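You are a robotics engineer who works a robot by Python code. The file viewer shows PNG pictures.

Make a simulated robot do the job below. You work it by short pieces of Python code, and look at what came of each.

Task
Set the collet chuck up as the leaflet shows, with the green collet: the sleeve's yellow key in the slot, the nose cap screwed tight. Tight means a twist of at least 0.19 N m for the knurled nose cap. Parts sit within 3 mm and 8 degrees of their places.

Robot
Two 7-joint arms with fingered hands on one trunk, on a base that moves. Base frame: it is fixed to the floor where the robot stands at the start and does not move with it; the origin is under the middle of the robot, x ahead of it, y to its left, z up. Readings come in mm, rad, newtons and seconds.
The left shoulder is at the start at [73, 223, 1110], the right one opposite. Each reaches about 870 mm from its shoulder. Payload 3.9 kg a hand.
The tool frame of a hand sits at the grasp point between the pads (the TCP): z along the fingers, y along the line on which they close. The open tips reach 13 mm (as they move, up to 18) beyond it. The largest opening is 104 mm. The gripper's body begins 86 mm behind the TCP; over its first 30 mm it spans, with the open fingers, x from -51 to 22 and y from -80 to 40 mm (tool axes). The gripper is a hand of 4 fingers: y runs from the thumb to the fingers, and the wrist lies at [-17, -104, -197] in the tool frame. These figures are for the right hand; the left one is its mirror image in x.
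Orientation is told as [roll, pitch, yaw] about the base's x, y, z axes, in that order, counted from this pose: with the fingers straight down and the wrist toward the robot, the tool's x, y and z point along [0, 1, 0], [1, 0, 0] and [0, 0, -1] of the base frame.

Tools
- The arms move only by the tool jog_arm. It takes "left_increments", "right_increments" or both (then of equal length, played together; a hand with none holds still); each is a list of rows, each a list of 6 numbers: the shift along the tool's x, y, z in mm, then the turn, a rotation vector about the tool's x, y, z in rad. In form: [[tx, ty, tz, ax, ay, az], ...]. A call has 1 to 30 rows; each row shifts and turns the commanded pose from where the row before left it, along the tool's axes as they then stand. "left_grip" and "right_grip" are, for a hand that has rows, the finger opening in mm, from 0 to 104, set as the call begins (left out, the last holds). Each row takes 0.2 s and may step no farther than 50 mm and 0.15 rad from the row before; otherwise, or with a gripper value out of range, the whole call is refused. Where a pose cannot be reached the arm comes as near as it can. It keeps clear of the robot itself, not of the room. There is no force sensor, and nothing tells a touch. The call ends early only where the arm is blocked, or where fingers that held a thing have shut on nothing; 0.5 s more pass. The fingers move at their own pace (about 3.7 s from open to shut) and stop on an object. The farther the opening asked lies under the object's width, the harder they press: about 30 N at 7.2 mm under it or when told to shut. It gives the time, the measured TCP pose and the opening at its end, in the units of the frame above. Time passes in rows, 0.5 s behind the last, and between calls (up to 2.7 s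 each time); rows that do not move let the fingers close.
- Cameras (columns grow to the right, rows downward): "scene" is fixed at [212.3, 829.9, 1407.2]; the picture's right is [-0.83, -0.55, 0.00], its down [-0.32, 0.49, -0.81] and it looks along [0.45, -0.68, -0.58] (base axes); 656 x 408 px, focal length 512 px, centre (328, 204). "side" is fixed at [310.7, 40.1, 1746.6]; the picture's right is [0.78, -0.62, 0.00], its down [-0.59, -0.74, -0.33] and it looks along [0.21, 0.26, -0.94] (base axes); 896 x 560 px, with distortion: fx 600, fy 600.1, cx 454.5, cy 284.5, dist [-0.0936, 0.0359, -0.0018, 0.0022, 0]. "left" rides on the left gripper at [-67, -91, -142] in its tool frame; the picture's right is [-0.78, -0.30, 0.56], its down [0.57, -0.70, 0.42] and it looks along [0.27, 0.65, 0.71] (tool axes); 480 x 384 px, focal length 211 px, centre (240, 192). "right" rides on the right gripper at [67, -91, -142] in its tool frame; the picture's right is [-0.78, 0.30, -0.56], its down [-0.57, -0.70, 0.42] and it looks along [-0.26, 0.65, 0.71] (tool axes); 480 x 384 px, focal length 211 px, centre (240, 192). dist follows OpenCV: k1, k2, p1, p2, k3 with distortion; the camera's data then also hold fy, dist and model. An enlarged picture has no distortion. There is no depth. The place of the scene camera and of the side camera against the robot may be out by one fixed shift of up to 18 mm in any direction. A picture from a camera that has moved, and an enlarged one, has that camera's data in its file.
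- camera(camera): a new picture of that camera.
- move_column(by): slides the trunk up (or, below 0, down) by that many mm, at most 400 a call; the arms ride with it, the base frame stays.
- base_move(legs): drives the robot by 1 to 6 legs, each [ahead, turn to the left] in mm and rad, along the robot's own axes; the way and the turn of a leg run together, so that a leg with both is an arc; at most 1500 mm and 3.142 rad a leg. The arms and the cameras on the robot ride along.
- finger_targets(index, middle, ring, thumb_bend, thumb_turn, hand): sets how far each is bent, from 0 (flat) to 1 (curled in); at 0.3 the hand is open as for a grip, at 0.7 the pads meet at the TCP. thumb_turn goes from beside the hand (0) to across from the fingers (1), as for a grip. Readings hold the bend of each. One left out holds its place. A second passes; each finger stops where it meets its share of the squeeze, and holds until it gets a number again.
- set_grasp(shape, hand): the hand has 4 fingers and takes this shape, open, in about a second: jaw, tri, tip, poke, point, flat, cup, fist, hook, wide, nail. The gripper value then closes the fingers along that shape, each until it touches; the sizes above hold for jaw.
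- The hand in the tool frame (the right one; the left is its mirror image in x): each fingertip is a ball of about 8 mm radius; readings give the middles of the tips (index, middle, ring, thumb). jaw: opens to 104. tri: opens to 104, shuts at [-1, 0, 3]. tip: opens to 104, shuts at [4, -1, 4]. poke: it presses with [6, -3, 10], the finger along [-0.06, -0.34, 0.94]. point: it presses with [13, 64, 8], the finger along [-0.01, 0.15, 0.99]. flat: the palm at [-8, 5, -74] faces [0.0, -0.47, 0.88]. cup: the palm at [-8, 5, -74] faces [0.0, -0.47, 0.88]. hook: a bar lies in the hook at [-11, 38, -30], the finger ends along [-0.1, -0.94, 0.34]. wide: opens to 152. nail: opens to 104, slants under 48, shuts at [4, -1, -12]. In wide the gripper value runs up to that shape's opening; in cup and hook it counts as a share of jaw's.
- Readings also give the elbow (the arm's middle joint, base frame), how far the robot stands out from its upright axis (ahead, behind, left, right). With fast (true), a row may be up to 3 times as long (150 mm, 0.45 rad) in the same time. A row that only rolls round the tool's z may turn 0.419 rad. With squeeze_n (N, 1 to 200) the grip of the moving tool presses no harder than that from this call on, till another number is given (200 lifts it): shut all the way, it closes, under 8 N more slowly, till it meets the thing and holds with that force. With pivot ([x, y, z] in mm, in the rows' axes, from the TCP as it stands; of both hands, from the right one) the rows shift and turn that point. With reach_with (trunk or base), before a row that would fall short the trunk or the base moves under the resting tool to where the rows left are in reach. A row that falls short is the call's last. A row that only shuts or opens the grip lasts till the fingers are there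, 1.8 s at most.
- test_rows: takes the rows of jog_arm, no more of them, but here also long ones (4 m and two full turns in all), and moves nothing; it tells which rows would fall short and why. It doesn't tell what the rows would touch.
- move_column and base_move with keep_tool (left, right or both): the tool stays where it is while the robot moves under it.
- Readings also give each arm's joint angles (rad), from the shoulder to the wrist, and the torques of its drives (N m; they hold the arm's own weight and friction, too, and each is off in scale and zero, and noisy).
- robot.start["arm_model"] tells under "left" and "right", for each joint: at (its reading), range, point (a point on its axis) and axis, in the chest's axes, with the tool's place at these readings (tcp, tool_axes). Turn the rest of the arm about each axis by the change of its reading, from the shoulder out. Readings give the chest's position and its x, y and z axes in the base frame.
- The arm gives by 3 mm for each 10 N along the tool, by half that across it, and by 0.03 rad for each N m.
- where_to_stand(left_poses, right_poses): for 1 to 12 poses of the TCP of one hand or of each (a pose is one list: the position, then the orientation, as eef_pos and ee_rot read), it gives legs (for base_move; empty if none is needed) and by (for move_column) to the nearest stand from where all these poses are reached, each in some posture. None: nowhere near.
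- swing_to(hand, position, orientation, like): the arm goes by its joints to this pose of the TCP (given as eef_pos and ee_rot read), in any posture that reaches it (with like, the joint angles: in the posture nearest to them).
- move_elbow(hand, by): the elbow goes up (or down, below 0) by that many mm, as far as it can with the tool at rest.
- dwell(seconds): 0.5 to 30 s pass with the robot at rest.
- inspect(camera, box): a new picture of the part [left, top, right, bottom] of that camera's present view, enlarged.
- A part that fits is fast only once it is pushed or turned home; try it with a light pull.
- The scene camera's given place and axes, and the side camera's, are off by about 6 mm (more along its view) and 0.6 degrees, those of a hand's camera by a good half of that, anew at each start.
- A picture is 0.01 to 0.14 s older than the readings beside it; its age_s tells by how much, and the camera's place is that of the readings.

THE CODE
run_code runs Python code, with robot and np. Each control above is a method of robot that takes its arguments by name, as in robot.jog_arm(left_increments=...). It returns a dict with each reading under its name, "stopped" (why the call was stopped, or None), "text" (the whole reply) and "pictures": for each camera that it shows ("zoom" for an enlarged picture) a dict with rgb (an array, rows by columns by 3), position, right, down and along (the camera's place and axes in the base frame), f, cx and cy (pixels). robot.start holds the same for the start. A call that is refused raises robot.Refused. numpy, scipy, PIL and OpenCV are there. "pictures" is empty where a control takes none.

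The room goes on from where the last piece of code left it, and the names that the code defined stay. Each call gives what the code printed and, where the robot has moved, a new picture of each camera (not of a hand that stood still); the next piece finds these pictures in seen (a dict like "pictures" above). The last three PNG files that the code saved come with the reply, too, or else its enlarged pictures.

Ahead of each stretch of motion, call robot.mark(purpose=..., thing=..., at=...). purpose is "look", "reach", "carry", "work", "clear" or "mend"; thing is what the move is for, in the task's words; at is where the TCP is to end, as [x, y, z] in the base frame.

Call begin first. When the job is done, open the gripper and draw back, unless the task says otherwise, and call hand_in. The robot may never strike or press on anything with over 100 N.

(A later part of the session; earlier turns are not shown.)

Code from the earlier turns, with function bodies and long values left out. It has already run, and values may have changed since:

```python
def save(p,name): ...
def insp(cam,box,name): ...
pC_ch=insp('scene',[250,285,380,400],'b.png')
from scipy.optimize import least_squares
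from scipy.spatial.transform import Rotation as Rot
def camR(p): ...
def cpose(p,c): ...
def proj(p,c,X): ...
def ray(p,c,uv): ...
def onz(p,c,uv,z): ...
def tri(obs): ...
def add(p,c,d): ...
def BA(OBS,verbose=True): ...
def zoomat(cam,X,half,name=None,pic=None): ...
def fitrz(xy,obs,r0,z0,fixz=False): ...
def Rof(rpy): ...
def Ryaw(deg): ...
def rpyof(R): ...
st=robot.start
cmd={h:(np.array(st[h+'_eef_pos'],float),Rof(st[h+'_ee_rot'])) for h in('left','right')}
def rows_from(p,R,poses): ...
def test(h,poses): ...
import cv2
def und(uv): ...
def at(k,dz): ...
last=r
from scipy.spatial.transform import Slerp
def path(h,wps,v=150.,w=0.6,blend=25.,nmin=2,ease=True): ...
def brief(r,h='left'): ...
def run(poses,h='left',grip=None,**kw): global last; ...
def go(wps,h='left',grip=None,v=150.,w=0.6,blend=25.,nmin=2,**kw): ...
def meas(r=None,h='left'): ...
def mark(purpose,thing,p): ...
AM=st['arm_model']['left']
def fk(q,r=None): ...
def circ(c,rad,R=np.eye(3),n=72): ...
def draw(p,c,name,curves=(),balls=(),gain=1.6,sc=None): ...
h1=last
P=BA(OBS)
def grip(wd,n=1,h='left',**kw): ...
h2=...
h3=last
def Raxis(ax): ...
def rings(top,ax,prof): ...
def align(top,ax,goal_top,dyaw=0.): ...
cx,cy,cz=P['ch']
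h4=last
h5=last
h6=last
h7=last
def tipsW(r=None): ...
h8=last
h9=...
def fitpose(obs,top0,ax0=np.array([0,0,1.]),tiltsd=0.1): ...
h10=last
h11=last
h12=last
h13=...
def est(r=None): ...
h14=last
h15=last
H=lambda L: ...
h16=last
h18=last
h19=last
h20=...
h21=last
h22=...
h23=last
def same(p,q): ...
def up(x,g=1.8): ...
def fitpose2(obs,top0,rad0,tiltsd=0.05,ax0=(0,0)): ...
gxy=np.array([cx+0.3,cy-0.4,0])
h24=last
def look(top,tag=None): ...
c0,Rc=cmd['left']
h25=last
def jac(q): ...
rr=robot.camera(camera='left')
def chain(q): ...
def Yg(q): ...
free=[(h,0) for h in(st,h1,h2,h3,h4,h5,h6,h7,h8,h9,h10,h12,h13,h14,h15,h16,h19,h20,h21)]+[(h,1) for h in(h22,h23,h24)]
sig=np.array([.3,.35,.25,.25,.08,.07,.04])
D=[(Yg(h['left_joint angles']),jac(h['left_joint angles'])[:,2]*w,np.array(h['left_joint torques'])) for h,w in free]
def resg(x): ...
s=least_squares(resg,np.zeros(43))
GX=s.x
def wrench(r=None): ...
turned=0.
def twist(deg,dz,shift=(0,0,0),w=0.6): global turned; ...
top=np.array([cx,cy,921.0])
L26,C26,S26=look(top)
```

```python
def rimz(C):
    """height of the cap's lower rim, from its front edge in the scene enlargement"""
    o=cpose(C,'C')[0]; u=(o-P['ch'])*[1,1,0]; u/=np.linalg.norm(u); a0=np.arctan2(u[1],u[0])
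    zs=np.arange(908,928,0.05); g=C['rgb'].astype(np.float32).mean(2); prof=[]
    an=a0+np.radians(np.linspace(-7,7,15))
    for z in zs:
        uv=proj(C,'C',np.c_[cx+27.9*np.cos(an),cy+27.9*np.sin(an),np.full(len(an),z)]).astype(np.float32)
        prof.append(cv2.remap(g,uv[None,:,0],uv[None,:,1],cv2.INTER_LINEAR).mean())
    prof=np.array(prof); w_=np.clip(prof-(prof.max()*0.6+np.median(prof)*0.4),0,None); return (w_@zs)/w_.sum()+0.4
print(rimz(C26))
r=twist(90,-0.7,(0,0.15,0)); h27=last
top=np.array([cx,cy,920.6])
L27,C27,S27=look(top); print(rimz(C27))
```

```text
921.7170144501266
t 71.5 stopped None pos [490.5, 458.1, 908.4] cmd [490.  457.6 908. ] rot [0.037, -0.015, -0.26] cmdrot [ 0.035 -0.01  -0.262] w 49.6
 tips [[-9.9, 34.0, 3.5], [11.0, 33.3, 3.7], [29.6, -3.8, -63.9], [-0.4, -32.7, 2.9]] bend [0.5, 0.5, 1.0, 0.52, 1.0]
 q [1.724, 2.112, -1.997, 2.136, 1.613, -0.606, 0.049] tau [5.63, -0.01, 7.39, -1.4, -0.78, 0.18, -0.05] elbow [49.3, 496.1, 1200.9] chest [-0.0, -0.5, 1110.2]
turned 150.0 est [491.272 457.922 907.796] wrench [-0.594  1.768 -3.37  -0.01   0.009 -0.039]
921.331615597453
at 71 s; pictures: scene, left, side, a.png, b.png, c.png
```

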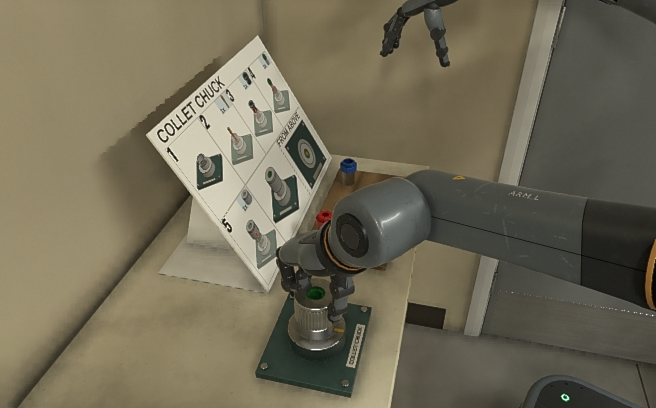

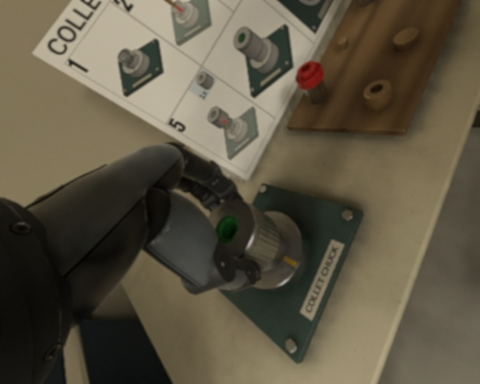

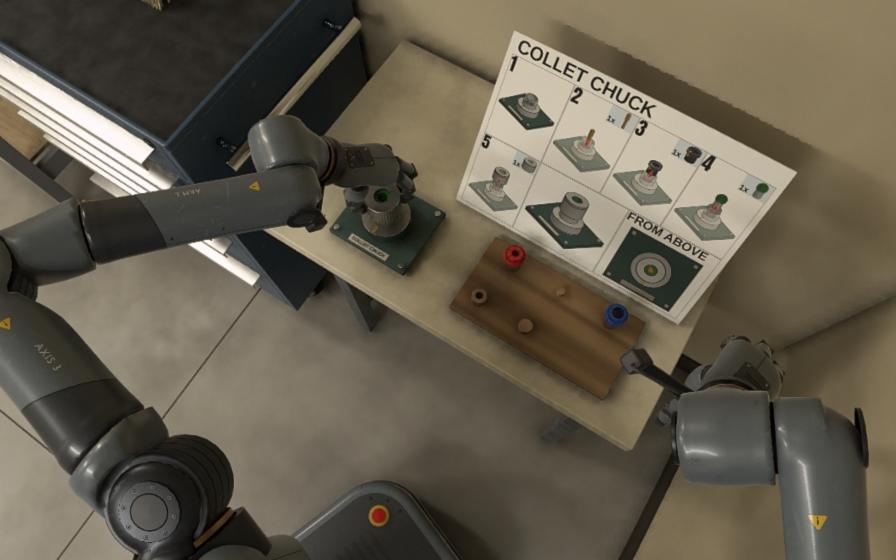

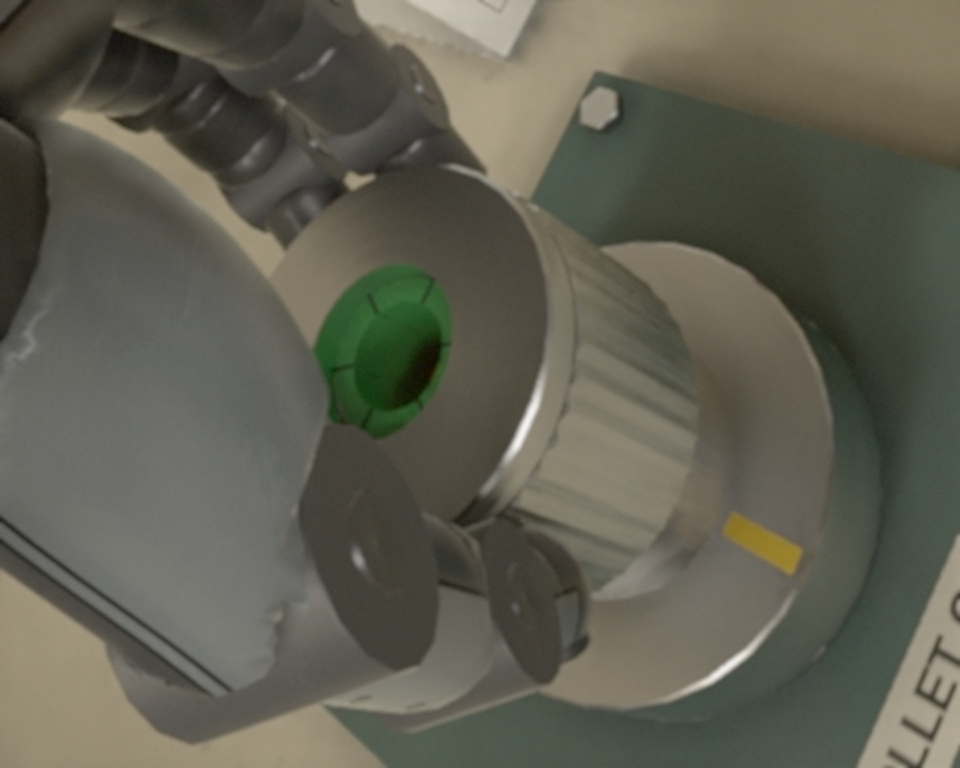

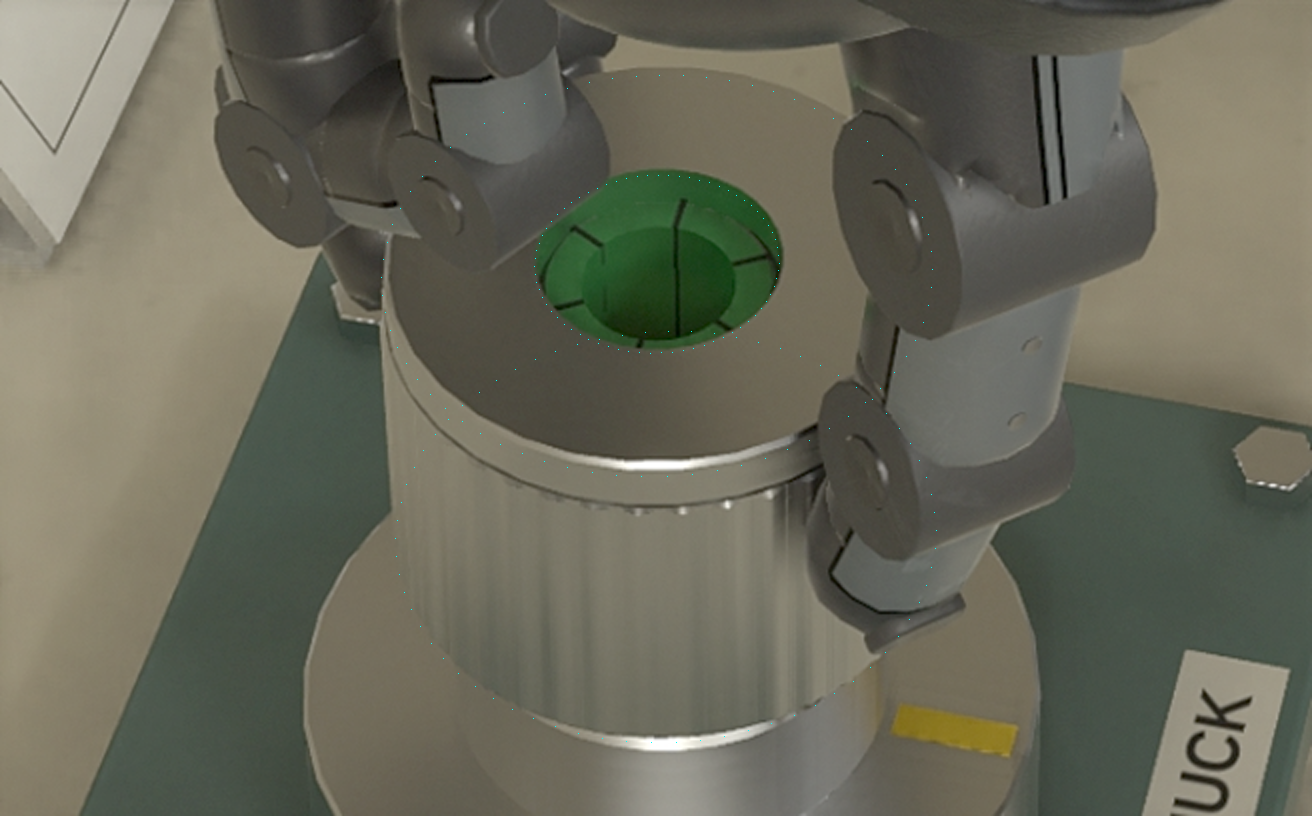

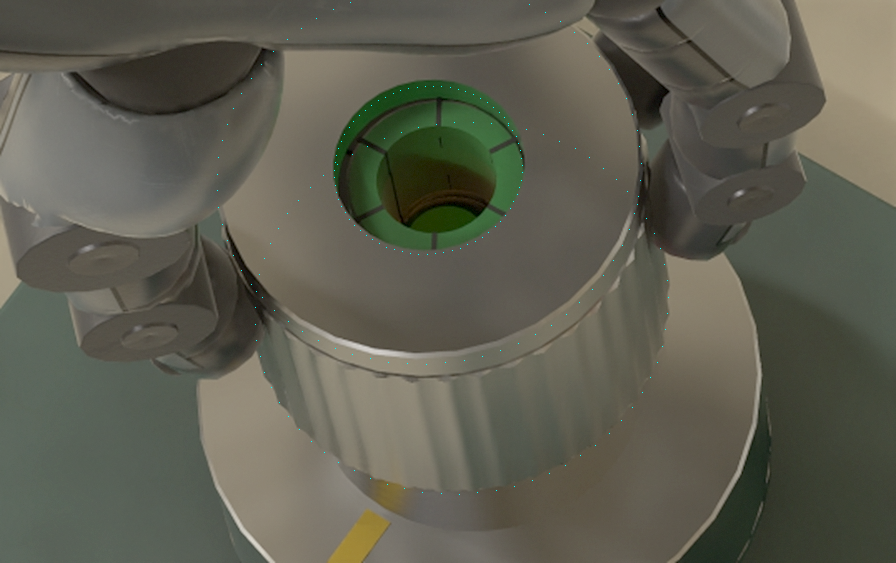

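```python
def ymark():
    S=robot.inspect(camera='scene',box=[250,285,380,400])['pictures']['zoom']
    a=cv2.cvtColor(pC_ch['rgb'],cv2.COLOR_RGB2GRAY)[325:400,410:470]; b=cv2.cvtColor(S['rgb'],cv2.COLOR_RGB2GRAY)
    m=cv2.matchTemplate(b,a,cv2.TM_CCOEFF_NORMED); _,v,_,loc=cv2.minMaxLoc(m); return round(v,2),loc[0]-410,loc[1]-325
def step(deg,pitch=1.8):
    F=wrench()[0]; sh=np.clip(np.array([-F[0]*0.15,-F[1]*0.15,-(F[2]+2.5)*0.25]),-1.2,1.2)
    r=twist(deg,-pitch*deg/360,sh); ym=ymark(); print('base',ym)
    return (not r['stopped']) and wrench()[0][5]>-0.17 and abs(ym[1])+abs(ym[2])<3
ok=step(80)
if ok: ok=step(40)
h28=last
top=np.array([cx,cy,920.2])
L28,C28,S28=look(top); print(rimz(C28))
```

```text
t 74.4 stopped None pos [491.8, 459.7, 909.7] cmd [491.4 459.3 907.8] rot [0.038, -0.016, -1.654] cmdrot [ 0.035 -0.01  -1.658] w 49.3
 tips [[-9.9, 34.0, 3.5], [11.0, 33.3, 3.7], [29.6, -3.8, -63.9], [-0.4, -32.7, 2.9]] bend [0.5, 0.5, 1.0, 0.52, 1.0]
 q [1.716, 1.611, -1.983, 1.363, 2.644, -1.422, -1.855] tau [12.42, 1.38, 7.67, -2.74, -0.32, 0.72, -0.08] elbow [188.8, 473.6, 1216.7] chest [-0.4, -0.6, 1109.9]
turned 230.0 est [492.476 459.712 907.75 ] wrench [ 3.251  1.276 -2.876  0.004 -0.012  0.006]
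base (0.91, 0, 0)
t 76.1 stopped None pos [492.9, 461.0, 907.3] cmd [492.1 459.  907.7] rot [0.041, -0.01, -2.355] cmdrot [ 0.035 -0.01  -2.357] w 49.1
 tips [[-9.9, 34.0, 3.5], [11.0, 33.3, 3.7], [29.6, -3.8, -63.9], [0.4, -33.3, 2.7]] bend [0.5, 0.5, 1.0, 0.52, 1.0]
 q [1.67, 1.389, -1.95, 1.196, 2.515, -1.761, -2.391] tau [13.91, 0.7, 7.47, -2.25, 0.17, 0.26, -0.12] elbow [247.7, 450.2, 1207.8] chest [-0.4, -0.1, 1109.6]
turned 270.0 est [492.855 459.421 907.56 ] wrench [ 2.375 -2.217 -3.78   0.007  0.022 -0.089]
base (0.89, 0, 0)
920.8172441106766
at 76 s; pictures: scene, left, side, a.png, b.png, c.png
```

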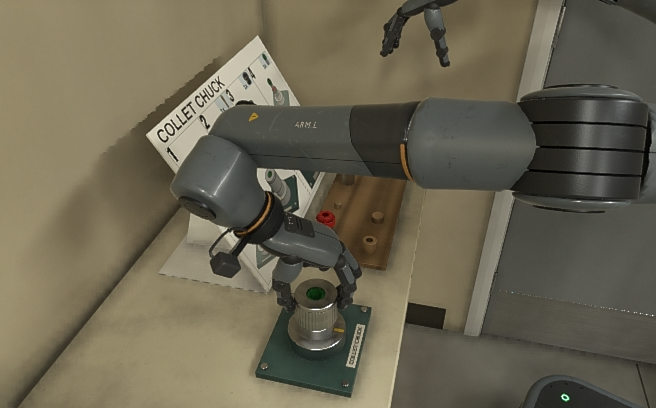

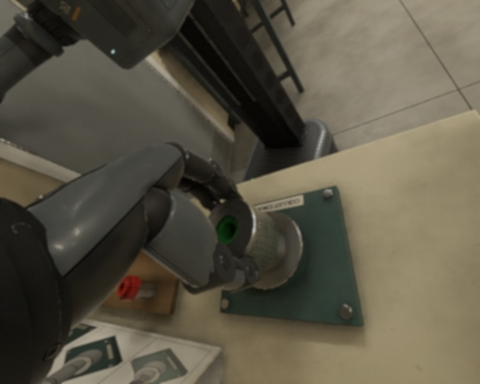

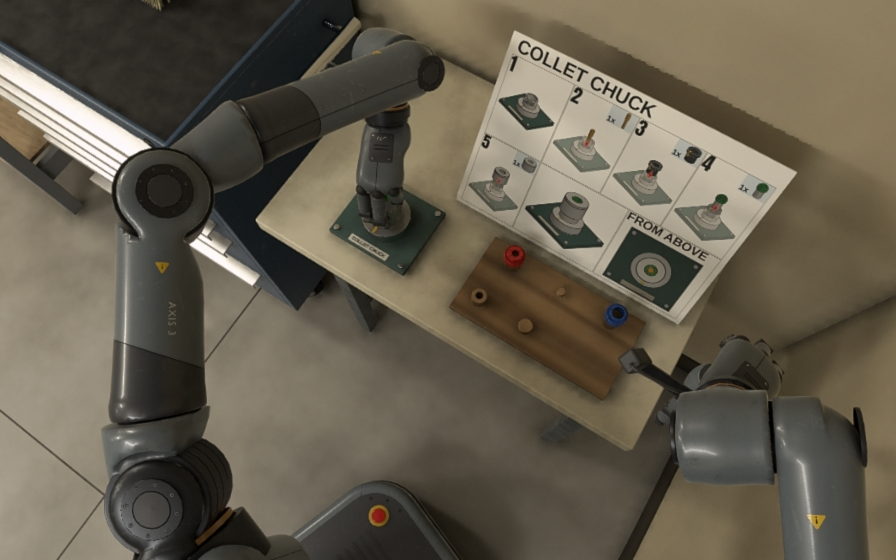

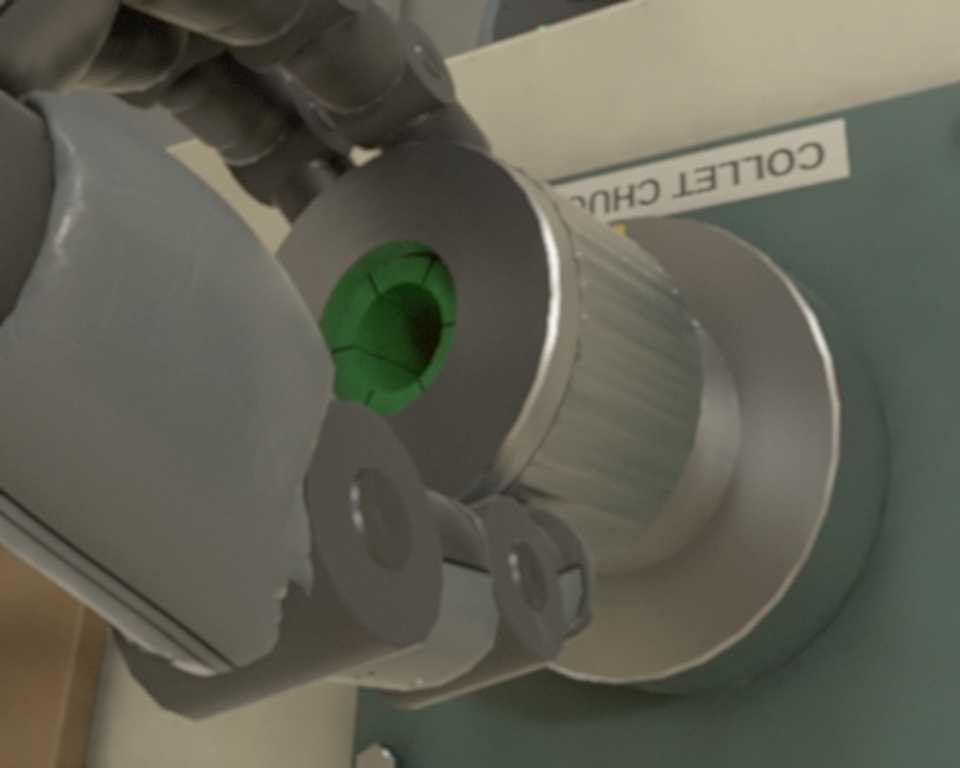

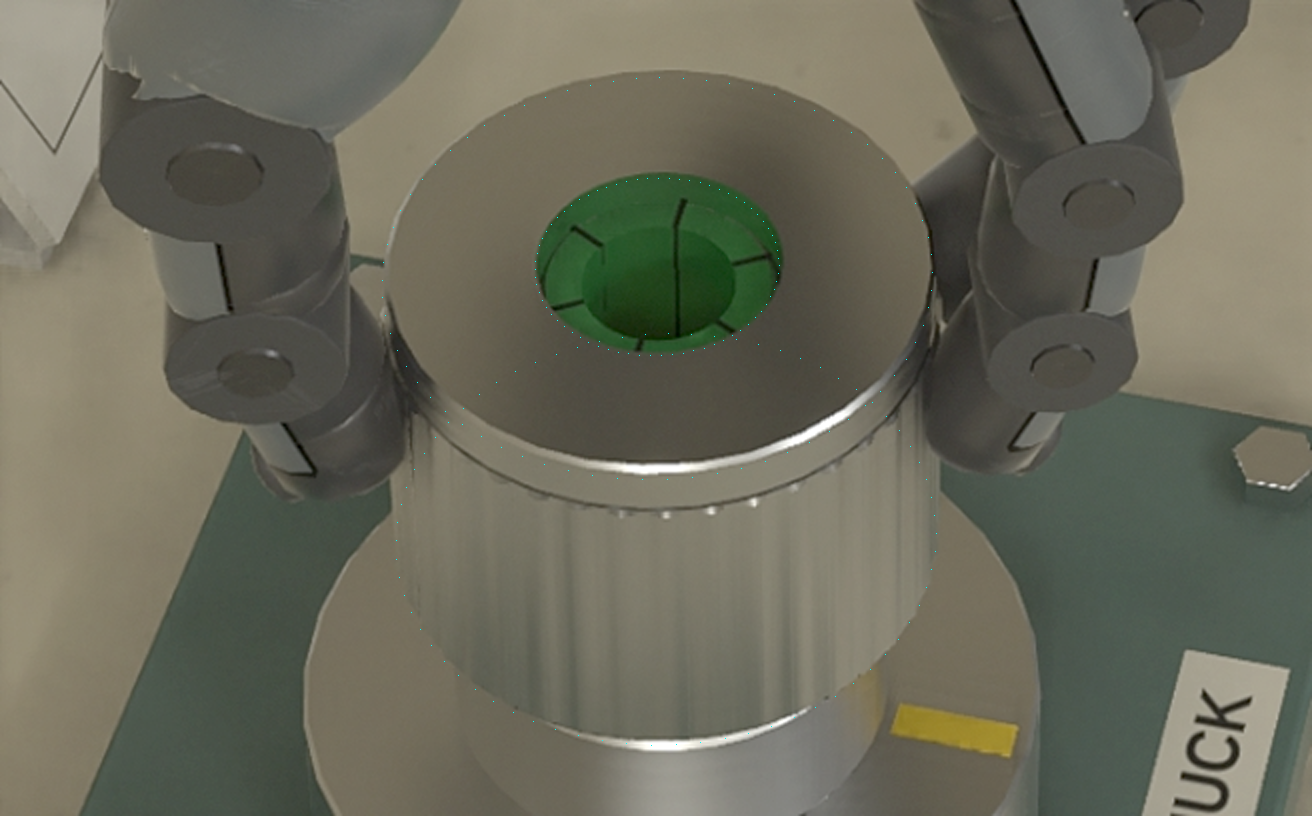

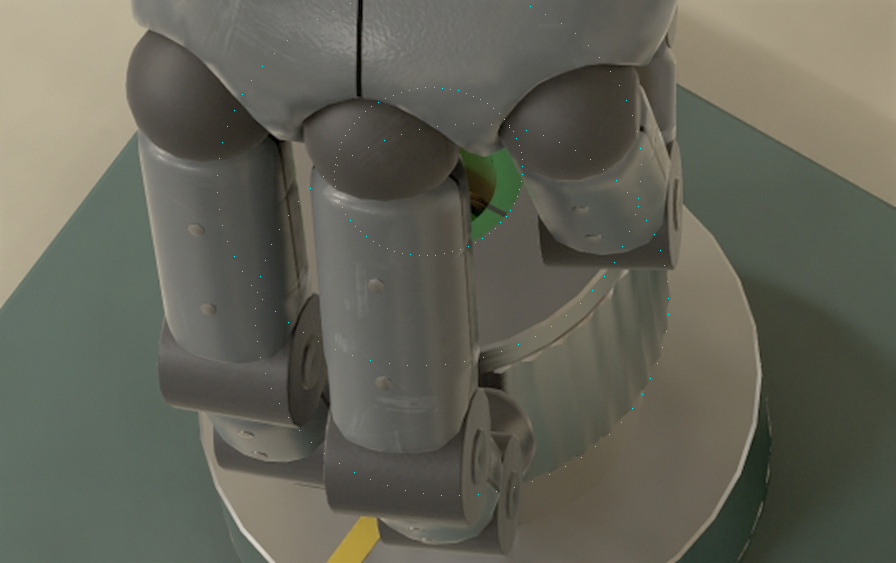

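```python
print([l for l in last['text'].split('\n') if 'allow' in l])
ok=step(42,1.5); h29=last
top=np.array([cx,cy,920.2])
L29,C29,S29=look(top); print(rimz(C29))
```

```text
["left joints allow a turn about the tool's z of: [0.873, -4.887]"]
t 77.9 stopped None pos [493.2, 460.0, 908.2] cmd [492.7 458.5 907.8] rot [0.041, -0.008, -3.086] cmdrot [ 0.035 -0.01  -3.09 ] w 49.1
 tips [[-9.9, 34.0, 3.5], [11.0, 33.3, 3.7], [29.6, -3.8, -63.9], [0.4, -33.3, 2.7]] bend [0.5, 0.5, 1.0, 0.52, 1.0]
 q [1.707, 1.316, -1.965, 1.326, 2.206, -1.876, -2.911] tau [15.28, 2.69, 6.76, -2.19, -0.49, -0.39, -0.04] elbow [264.9, 432.3, 1211.8] chest [-0.2, -0.2, 1109.3]
turned 312.0 est [494.613 459.786 908.811] wrench [ 0.221 -0.577 -1.679 -0.013 -0.013 -0.088]
base (0.88, 0, 0)
920.6556277717632
at 78 s; pictures: scene, left, side, a.png, b.png, c.png
```

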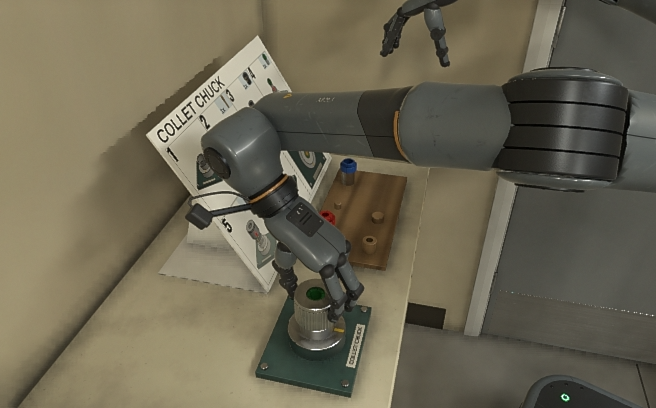

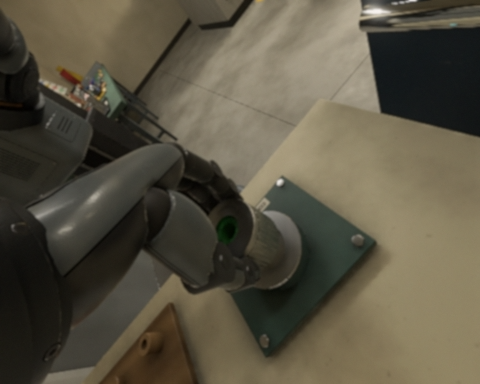

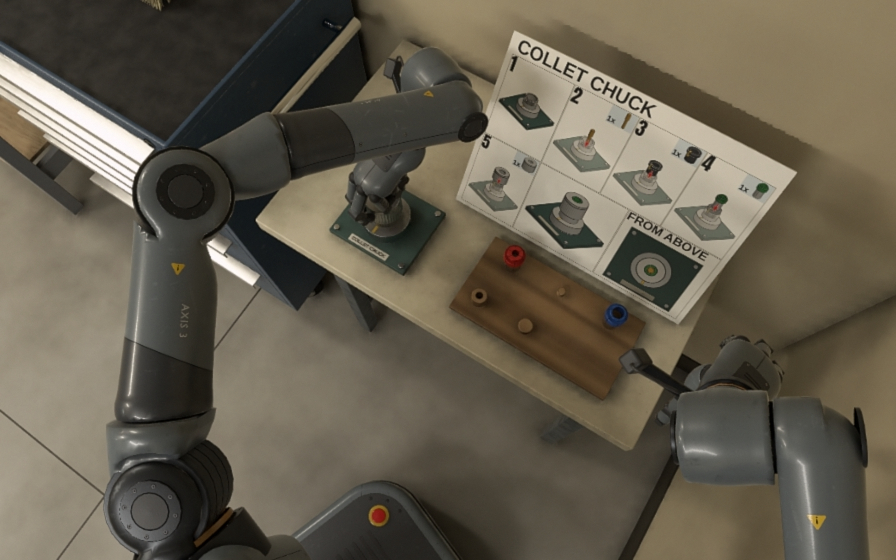

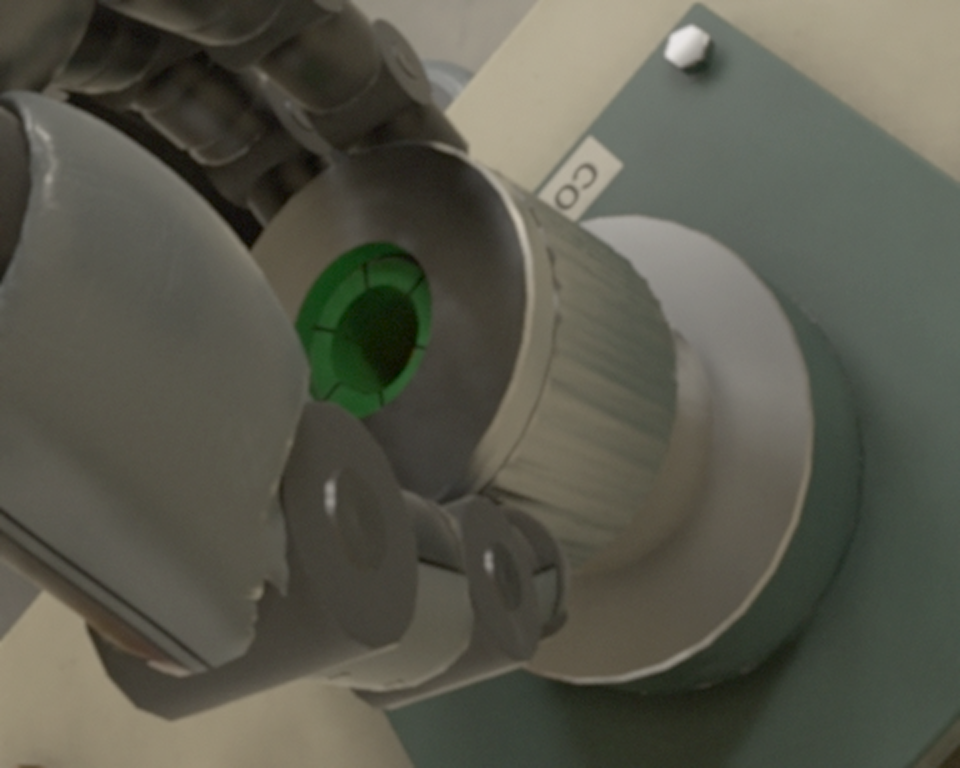

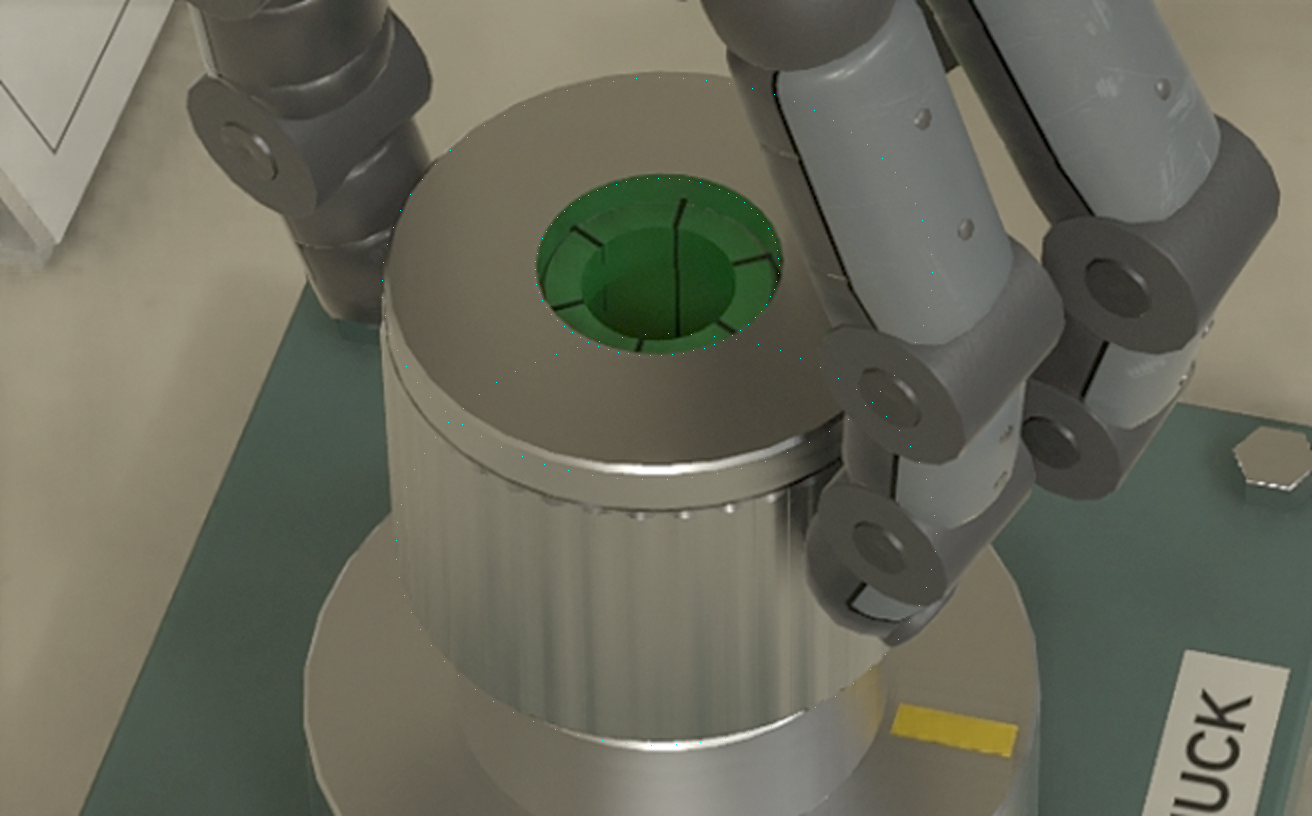

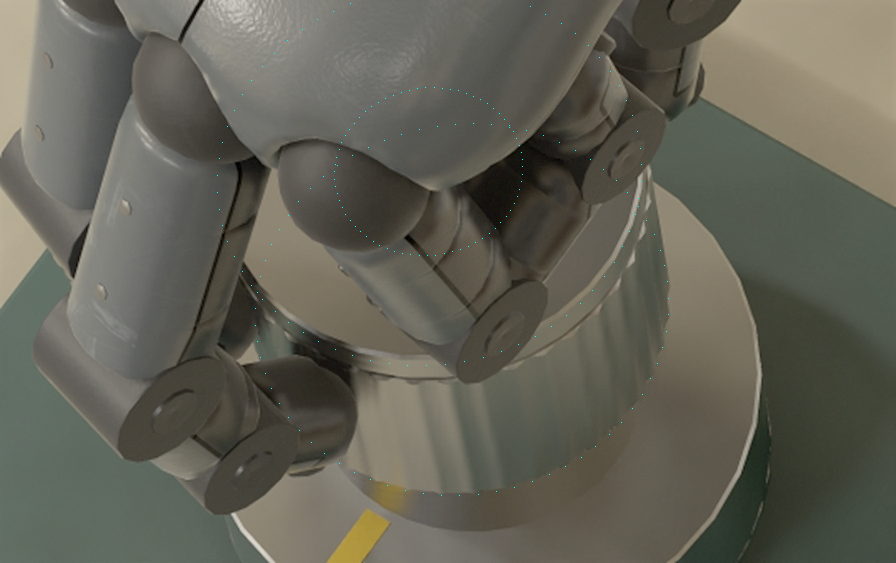

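```python
q=robot.inspect(camera='side',box=[545,186,603,228])['pictures']['zoom']; draw(q,'S','a.png',gain=1.5,sc=2)
```

```text
at 78 s; pictures: a.png
```

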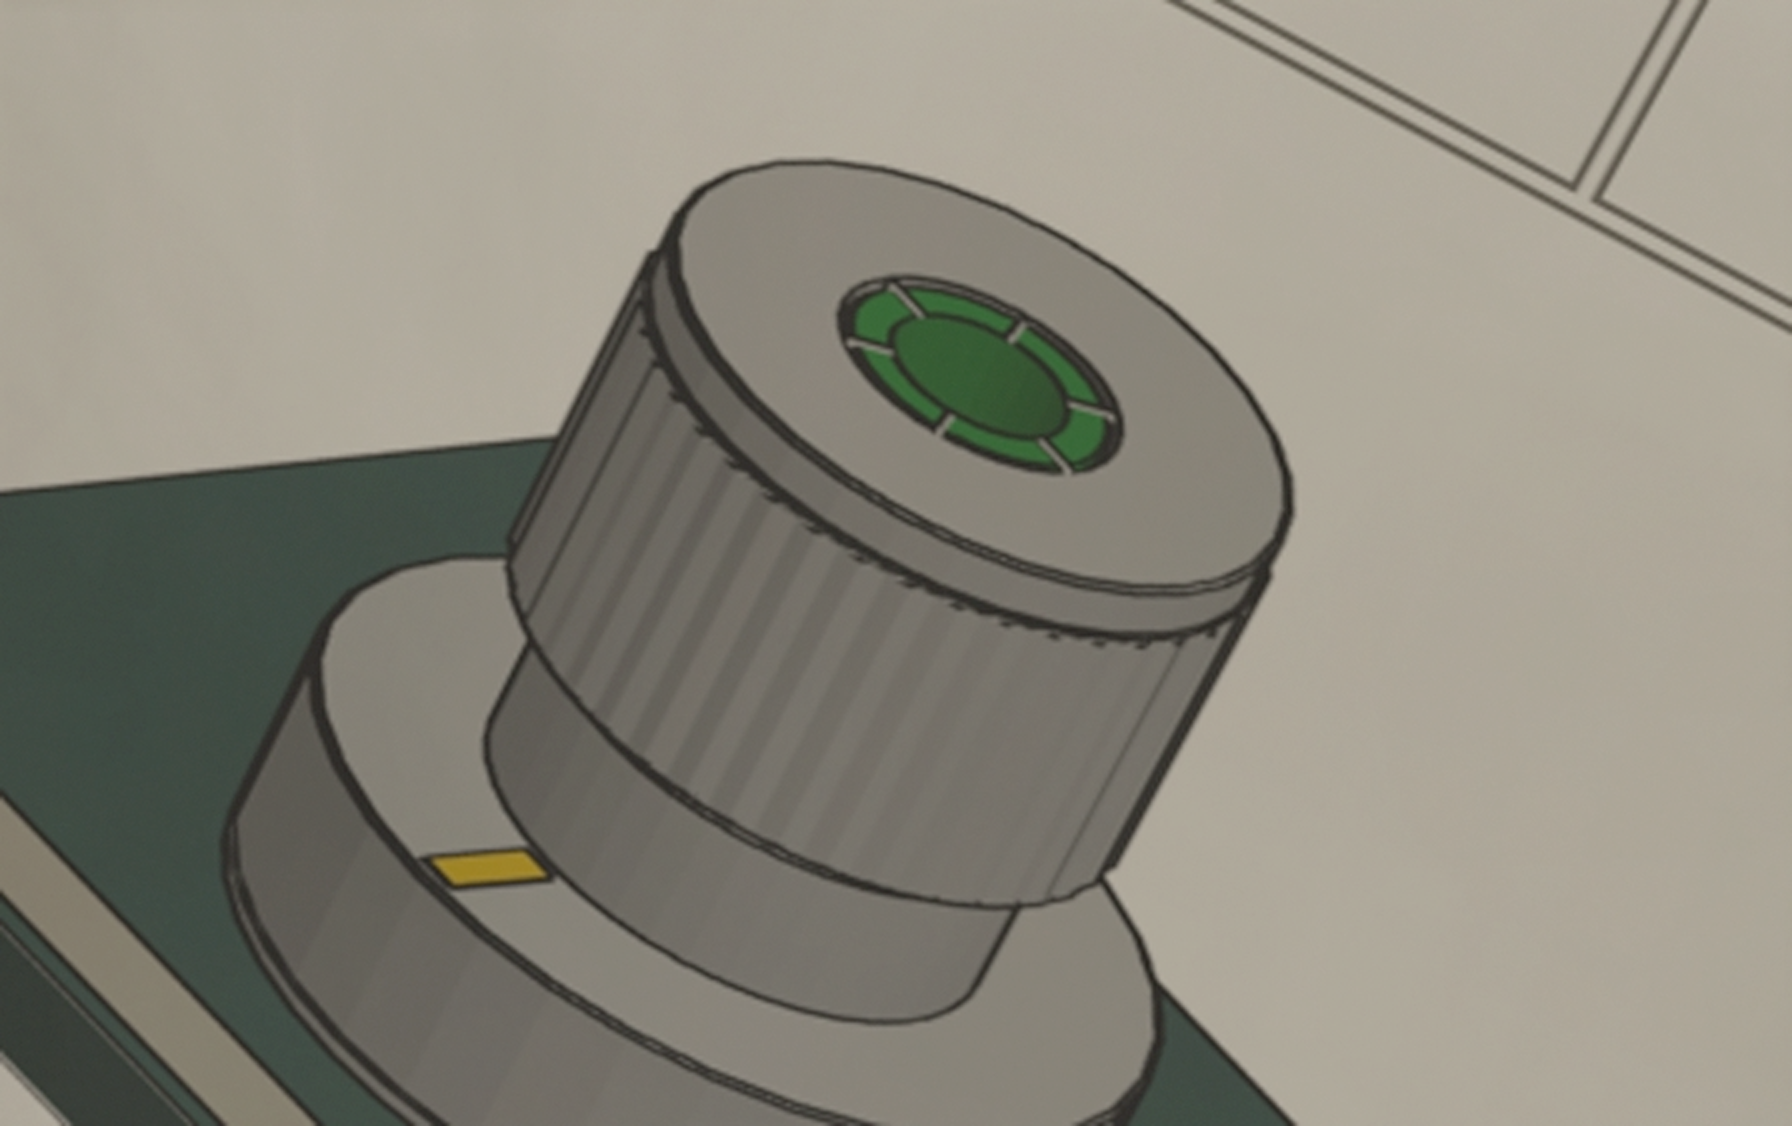

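```python
AX=np.array([491.6,457.7])
def rewind(yaw_from,yaw_to,z):
    c0,Rc=cmd['left']; pc=np.r_[AX,z]; R1=Ryaw(yaw_from)
    sl=Slerp([0,1],Rot.from_matrix([Rc,R1])); poses=[(c0+(pc-c0)*s_,sl(s_).as_matrix()) for s_ in(0.0,0.4,1.0)]
    n=int(np.ceil(np.radians(yaw_to-yaw_from)/0.235))+2; wt=np.ones(n); wt[0]=wt[-1]=0.35; wt[1]=wt[-2]=0.7
    ys=yaw_from+(yaw_to-yaw_from)*np.cumsum(wt)/wt.sum()
    poses+=[(pc,Ryaw(y)) for y in ys[:-1]]+[(pc-Ryaw(yaw_to)@np.array([0.7,1.7,0]),Ryaw(yaw_to))]
    return poses
_rf=rows_from
def rows_from(p,R,poses): return [[0.0 if abs(v)<1e-7 else v for v in r_] for r_ in _rf(p,R,poses)]
poses=rewind(-177,135,907.3); t=test('left',poses); print(len(poses),t)
if t.startswith('every'):
    mark('reach','nose cap',poses[-1][0])
    r=run(poses,grip=72); h30=last; print(est()[0],wrench()[0])
    L30,C30,S30=look(top)
```

```text
29 every row is in reach
left fingertips at the last pose, as now bent (base frame): [[478.0, 489.0, 902.0], [463.0, 475.0, 902.0], [476.0, 434.0, 971.0], [517.0, 434.0, 903.0]]
t 85.0 stopped None pos [493.5, 457.4, 905.4] cmd [493.3 457.  907.3] rot [0.0, 0.003, 2.356] cmdrot [0.    0.    2.356] w 73.6
 tips [[-10.6, 43.5, 4.0], [10.4, 45.0, 3.2], [30.1, -6.0, -54.0], [0.5, -45.1, 2.6]] bend [0.42, 0.42, 0.95, 0.42, 0.99]
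 q [1.691, 1.464, -1.895, 1.777, 1.681, -1.813, 2.896] tau [14.25, 2.0, 7.95, -2.21, -0.87, -0.68, 0.0] elbow [230.7, 452.7, 1213.0] chest [0.1, -0.2, 1109.9]
[493.843 457.008 906.072] [-0.256 -0.413  0.538 -0.032  0.025 -0.029]
at 85 s; pictures: scene, left, side, a.png, b.png, c.png
```

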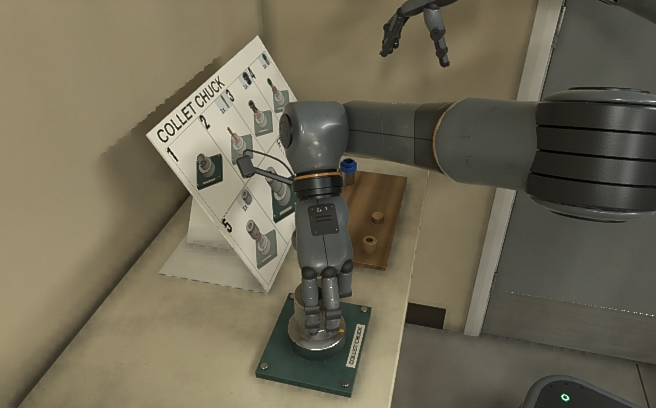

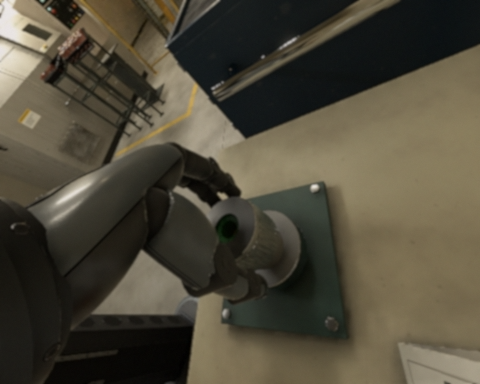

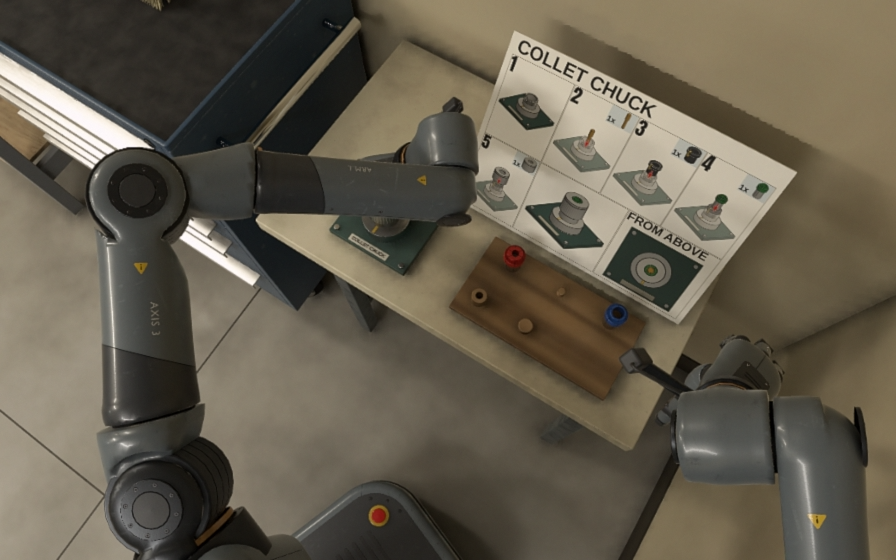

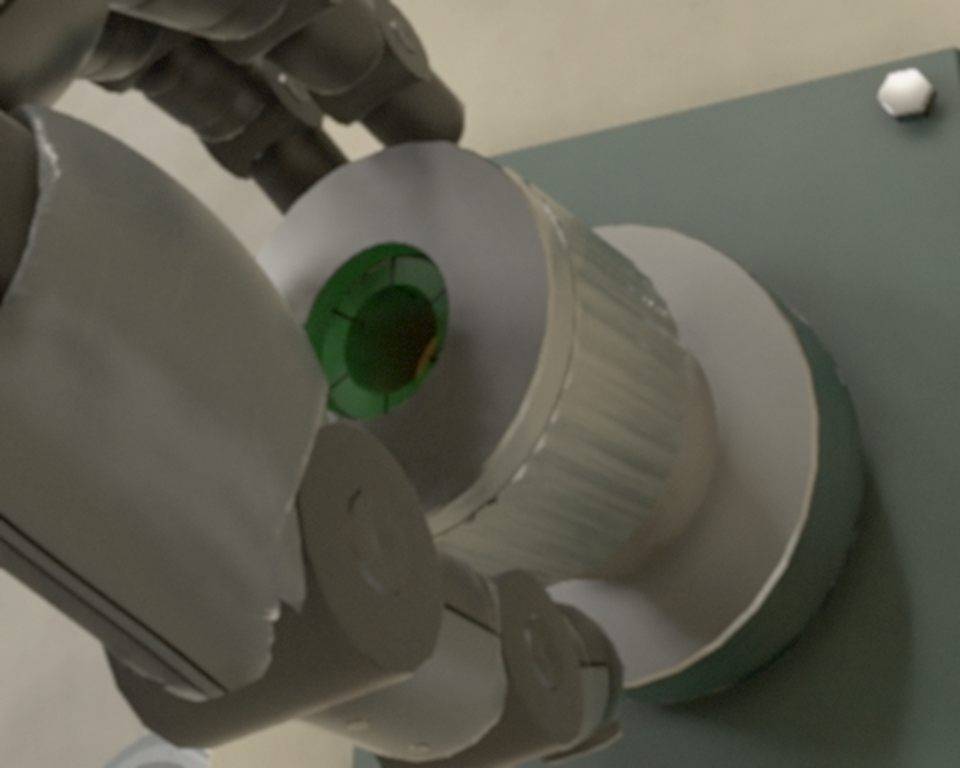

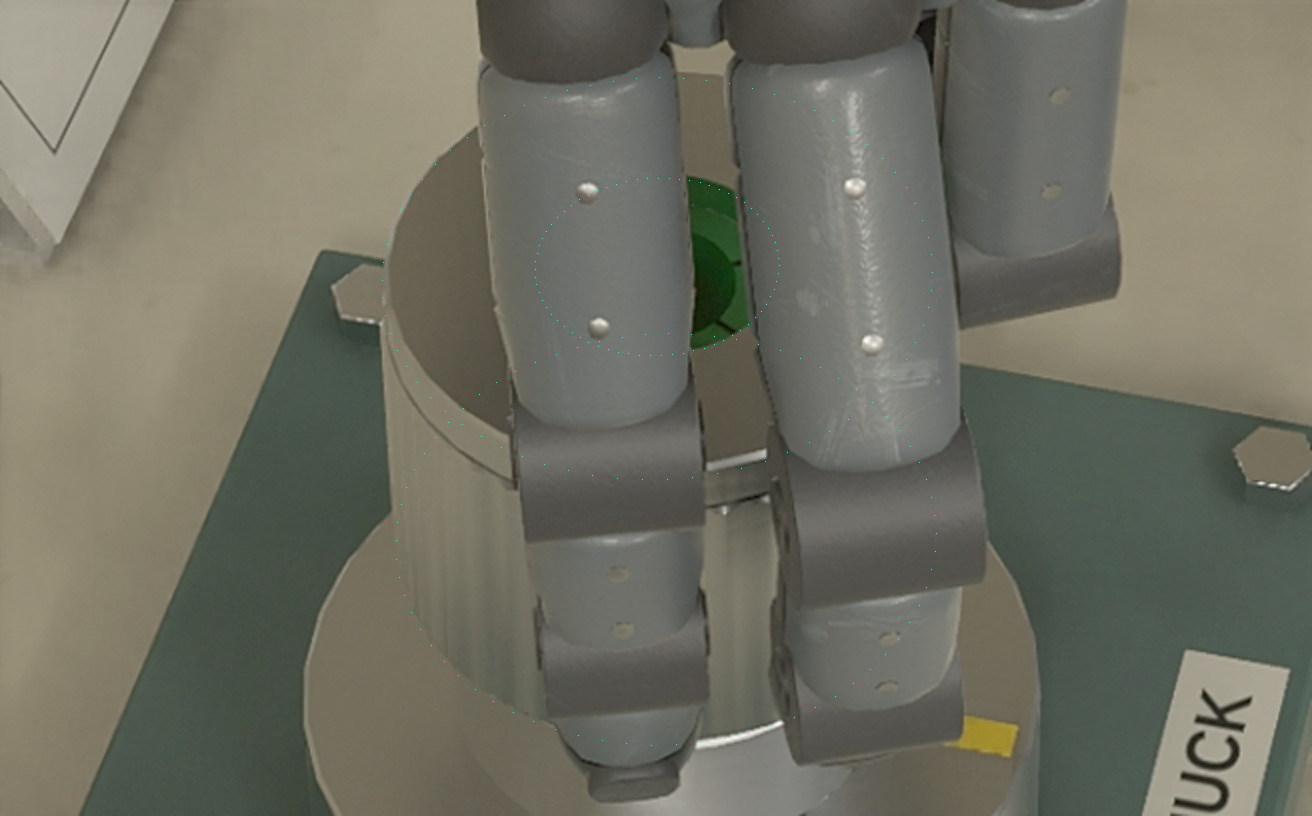

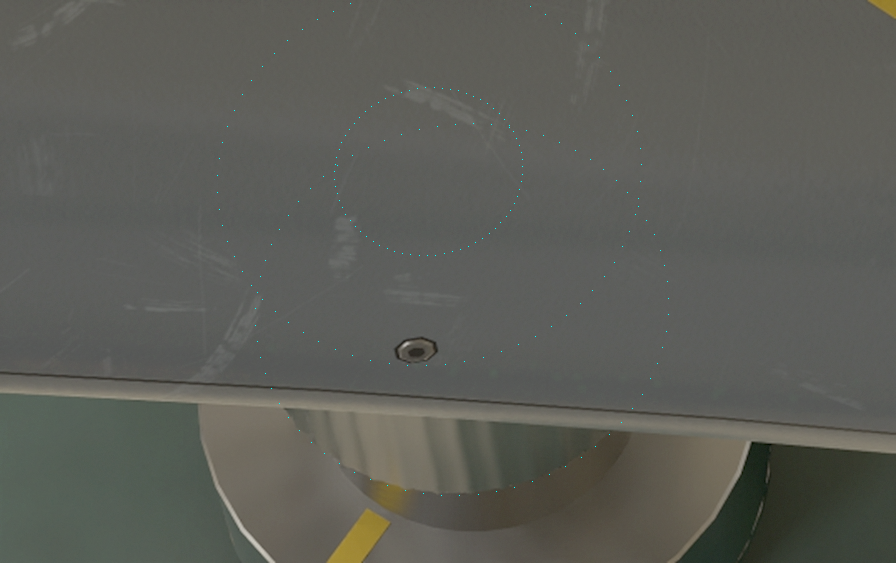

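```python
mark('work','nose cap',cmd['left'][0]-[0,0,1.3])
r=grip(42,squeeze_n=15); print(wrench()[0])
def step(deg,pitch=1.5,w=0.72):
    F=wrench()[0]; sh=np.clip(np.array([-F[0]*0.12,-F[1]*0.12,-(F[2]+1.5)*0.2]),-1.0,1.0)
    r=twist(deg,-pitch*deg/360,sh,w=w); ym=ymark(); C=zoomat('scene',np.array([cx,cy,898.]),32); print('base',ym,'capz',round(rimz(C),2))
    return (not r['stopped']) and wrench()[0][5]>-0.19 and (ym[0]<0.6 or abs(ym[1])+abs(ym[2])<3)
for dg in(60,50,50,50,50,52):
    ok=step(dg)
    if not ok: break
h31=last
top=np.array([cx,cy,919.2]); L31,C31,S31=look(top)
```

```text
t 86.3 stopped None pos [493.9, 458.9, 906.3] cmd [493.3 457.  907.3] rot [0.0, 0.001, 2.356] cmdrot [0.    0.    2.356] w 50.1
 tips [[-9.4, 33.8, 3.1], [11.0, 33.0, 3.3], [30.3, -7.7, -61.0], [-0.4, -34.1, 3.6]] bend [0.5, 0.5, 0.99, 0.51, 1.0]
 q [1.691, 1.463, -1.895, 1.775, 1.679, -1.815, 2.892] tau [14.06, 2.28, 7.96, -1.72, -0.86, -0.39, -0.02] elbow [230.7, 452.7, 1213.0] chest [-0.1, -0.0, 1109.9]
[ 0.38  -0.625 -0.593 -0.033  0.002 -0.062]
t 88.4 stopped None pos [492.9, 457.7, 907.3] cmd [491.8 456.  906.9] rot [0.0, -0.001, 1.31] cmdrot [0.    0.    1.309] w 49.4
 tips [[-10.3, 33.4, 3.7], [11.0, 33.0, 3.3], [30.0, -4.8, -64.1], [-0.4, -34.1, 3.6]] bend [0.5, 0.5, 1.0, 0.51, 1.0]
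 q [1.686, 1.796, -1.974, 2.203, 1.051, -1.445, 2.126] tau [8.86, 0.59, 6.9, 0.0, -0.46, -0.36, -0.07] elbow [142.5, 492.3, 1210.6] chest [-0.2, -0.0, 1109.5]
turned 372.0 est [492.595 456.985 905.921] wrench [-2.355 -1.252 -1.964 -0.01   0.027 -0.013]
base (0.89, 0, 0) capz 920.38
t 90.3 stopped None pos [491.9, 456.9, 906.5] cmd [490.6 456.6 906.8] rot [-0.004, 0.002, 0.439] cmdrot [0.    0.    0.436] w 49.4
 tips [[-10.3, 33.4, 3.7], [11.0, 33.0, 3.3], [30.0, -4.8, -64.1], [-0.4, -34.1, 3.6]] bend [0.5, 0.5, 1.0, 0.51, 1.0]
 q [1.588, 2.077, -1.951, 2.272, 0.935, -0.827, 1.258] tau [5.95, 2.19, 7.98, 0.02, -0.79, -0.09, -0.06] elbow [60.4, 497.9, 1202.3] chest [0.2, 0.8, 1108.8]
turned 422.0 est [491.604 457.198 906.569] wrench [-3.829 -0.002  0.727 -0.013 -0.002 -0.06 ]
base (0.91, 0, 0) capz 920.21
t 92.4 stopped None pos [491.1, 459.2, 905.7] cmd [490.5 458.  906.1] rot [0.001, 0.0, -0.435] cmdrot [ 0.     0.    -0.436] w 49.4
 tips [[-10.3, 33.4, 3.7], [11.0, 33.0, 3.3], [30.0, -4.8, -64.1], [-0.4, -34.1, 3.6]] bend [0.5, 0.5, 1.0, 0.51, 1.0]
 q [1.707, 2.053, -1.939, 2.012, 1.969, -0.675, -0.36] tau [7.62, -0.42, 9.54, -1.42, -0.85, 0.85, 0.02] elbow [66.8, 498.8, 1201.1] chest [-0.1, 0.6, 1108.4]
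turned 472.0 est [492.743 457.974 907.381] wrench [ 1.457  0.756 -0.862  0.027  0.027 -0.037]
base (0.96, 0, 0) capz 919.98
t 94.4 stopped None pos [491.3, 459.1, 906.8] cmd [491.  459.3 905.8] rot [0.003, -0.003, -1.305] cmdrot [ 0.     0.    -1.309] w 49.5
 tips [[-10.3, 33.4, 3.7], [11.0, 33.0, 3.3], [30.2, -3.4, -64.8], [-1.3, -33.5, 2.6]] bend [0.5, 0.5, 1.0, 0.51, 1.0]
 q [1.726, 1.735, -1.97, 1.513, 2.59, -1.21, -1.524] tau [10.87, 0.51, 8.33, -2.81, -0.19, 0.27, -0.07] elbow [159.1, 488.7, 1214.4] chest [-0.2, -0.0, 1110.2]
turned 522.0 est [492.802 458.877 905.276] wrench [ 1.166  1.082 -1.288 -0.019  0.003 -0.093]
base (0.94, 0, 0) capz 919.73
t 96.3 stopped None pos [492.9, 460.0, 906.2] cmd [492.4 459.5 905.5] rot [0.0, -0.006, -2.178] cmdrot [ 0.     0.    -2.182] w 49.1
 tips [[-10.0, 34.4, 4.1], [11.0, 34.2, 4.2], [30.2, -3.4, -64.8], [0.0, -33.3, 3.0]] bend [0.5, 0.5, 1.0, 0.51, 1.0]
 q [1.658, 1.412, -1.936, 1.201, 2.545, -1.709, -2.229] tau [14.79, 2.2, 7.63, -3.66, -0.43, 0.16, -0.1] elbow [240.9, 453.8, 1206.7] chest [-0.1, -0.8, 1109.0]
turned 572.0 est [493.867 458.992 905.576] wrench [ 3.014  1.076 -0.685 -0.011  0.013 -0.093]
base (0.89, 0, 0) capz 919.56
t 98.3 stopped None pos [493.1, 459.5, 905.5] cmd [493.3 458.4 905.1] rot [0.002, -0.001, -3.091] cmdrot [ 0.     0.    -3.089] w 49.5
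 tips [[-10.0, 34.4, 4.1], [11.0, 34.2, 4.2], [30.2, -3.4, -64.8], [0.0, -33.3, 3.0]] bend [0.5, 0.5, 1.0, 0.52, 1.0]
 q [1.688, 1.323, -1.934, 1.36, 2.164, -1.871, -2.868] tau [16.33, 2.52, 7.38, -2.88, -1.05, 0.12, 0.0] elbow [266.1, 433.9, 1210.2] chest [-0.9, 0.5, 1109.6]
turned 624.0 est [494.774 458.978 905.612] wrench [ 3.582  0.752 -1.144  0.007 -0.003 -0.057]
base (0.89, 0, 0) capz 919.38
at 98 s; pictures: scene, left, side, a.png, b.png, c.png
```

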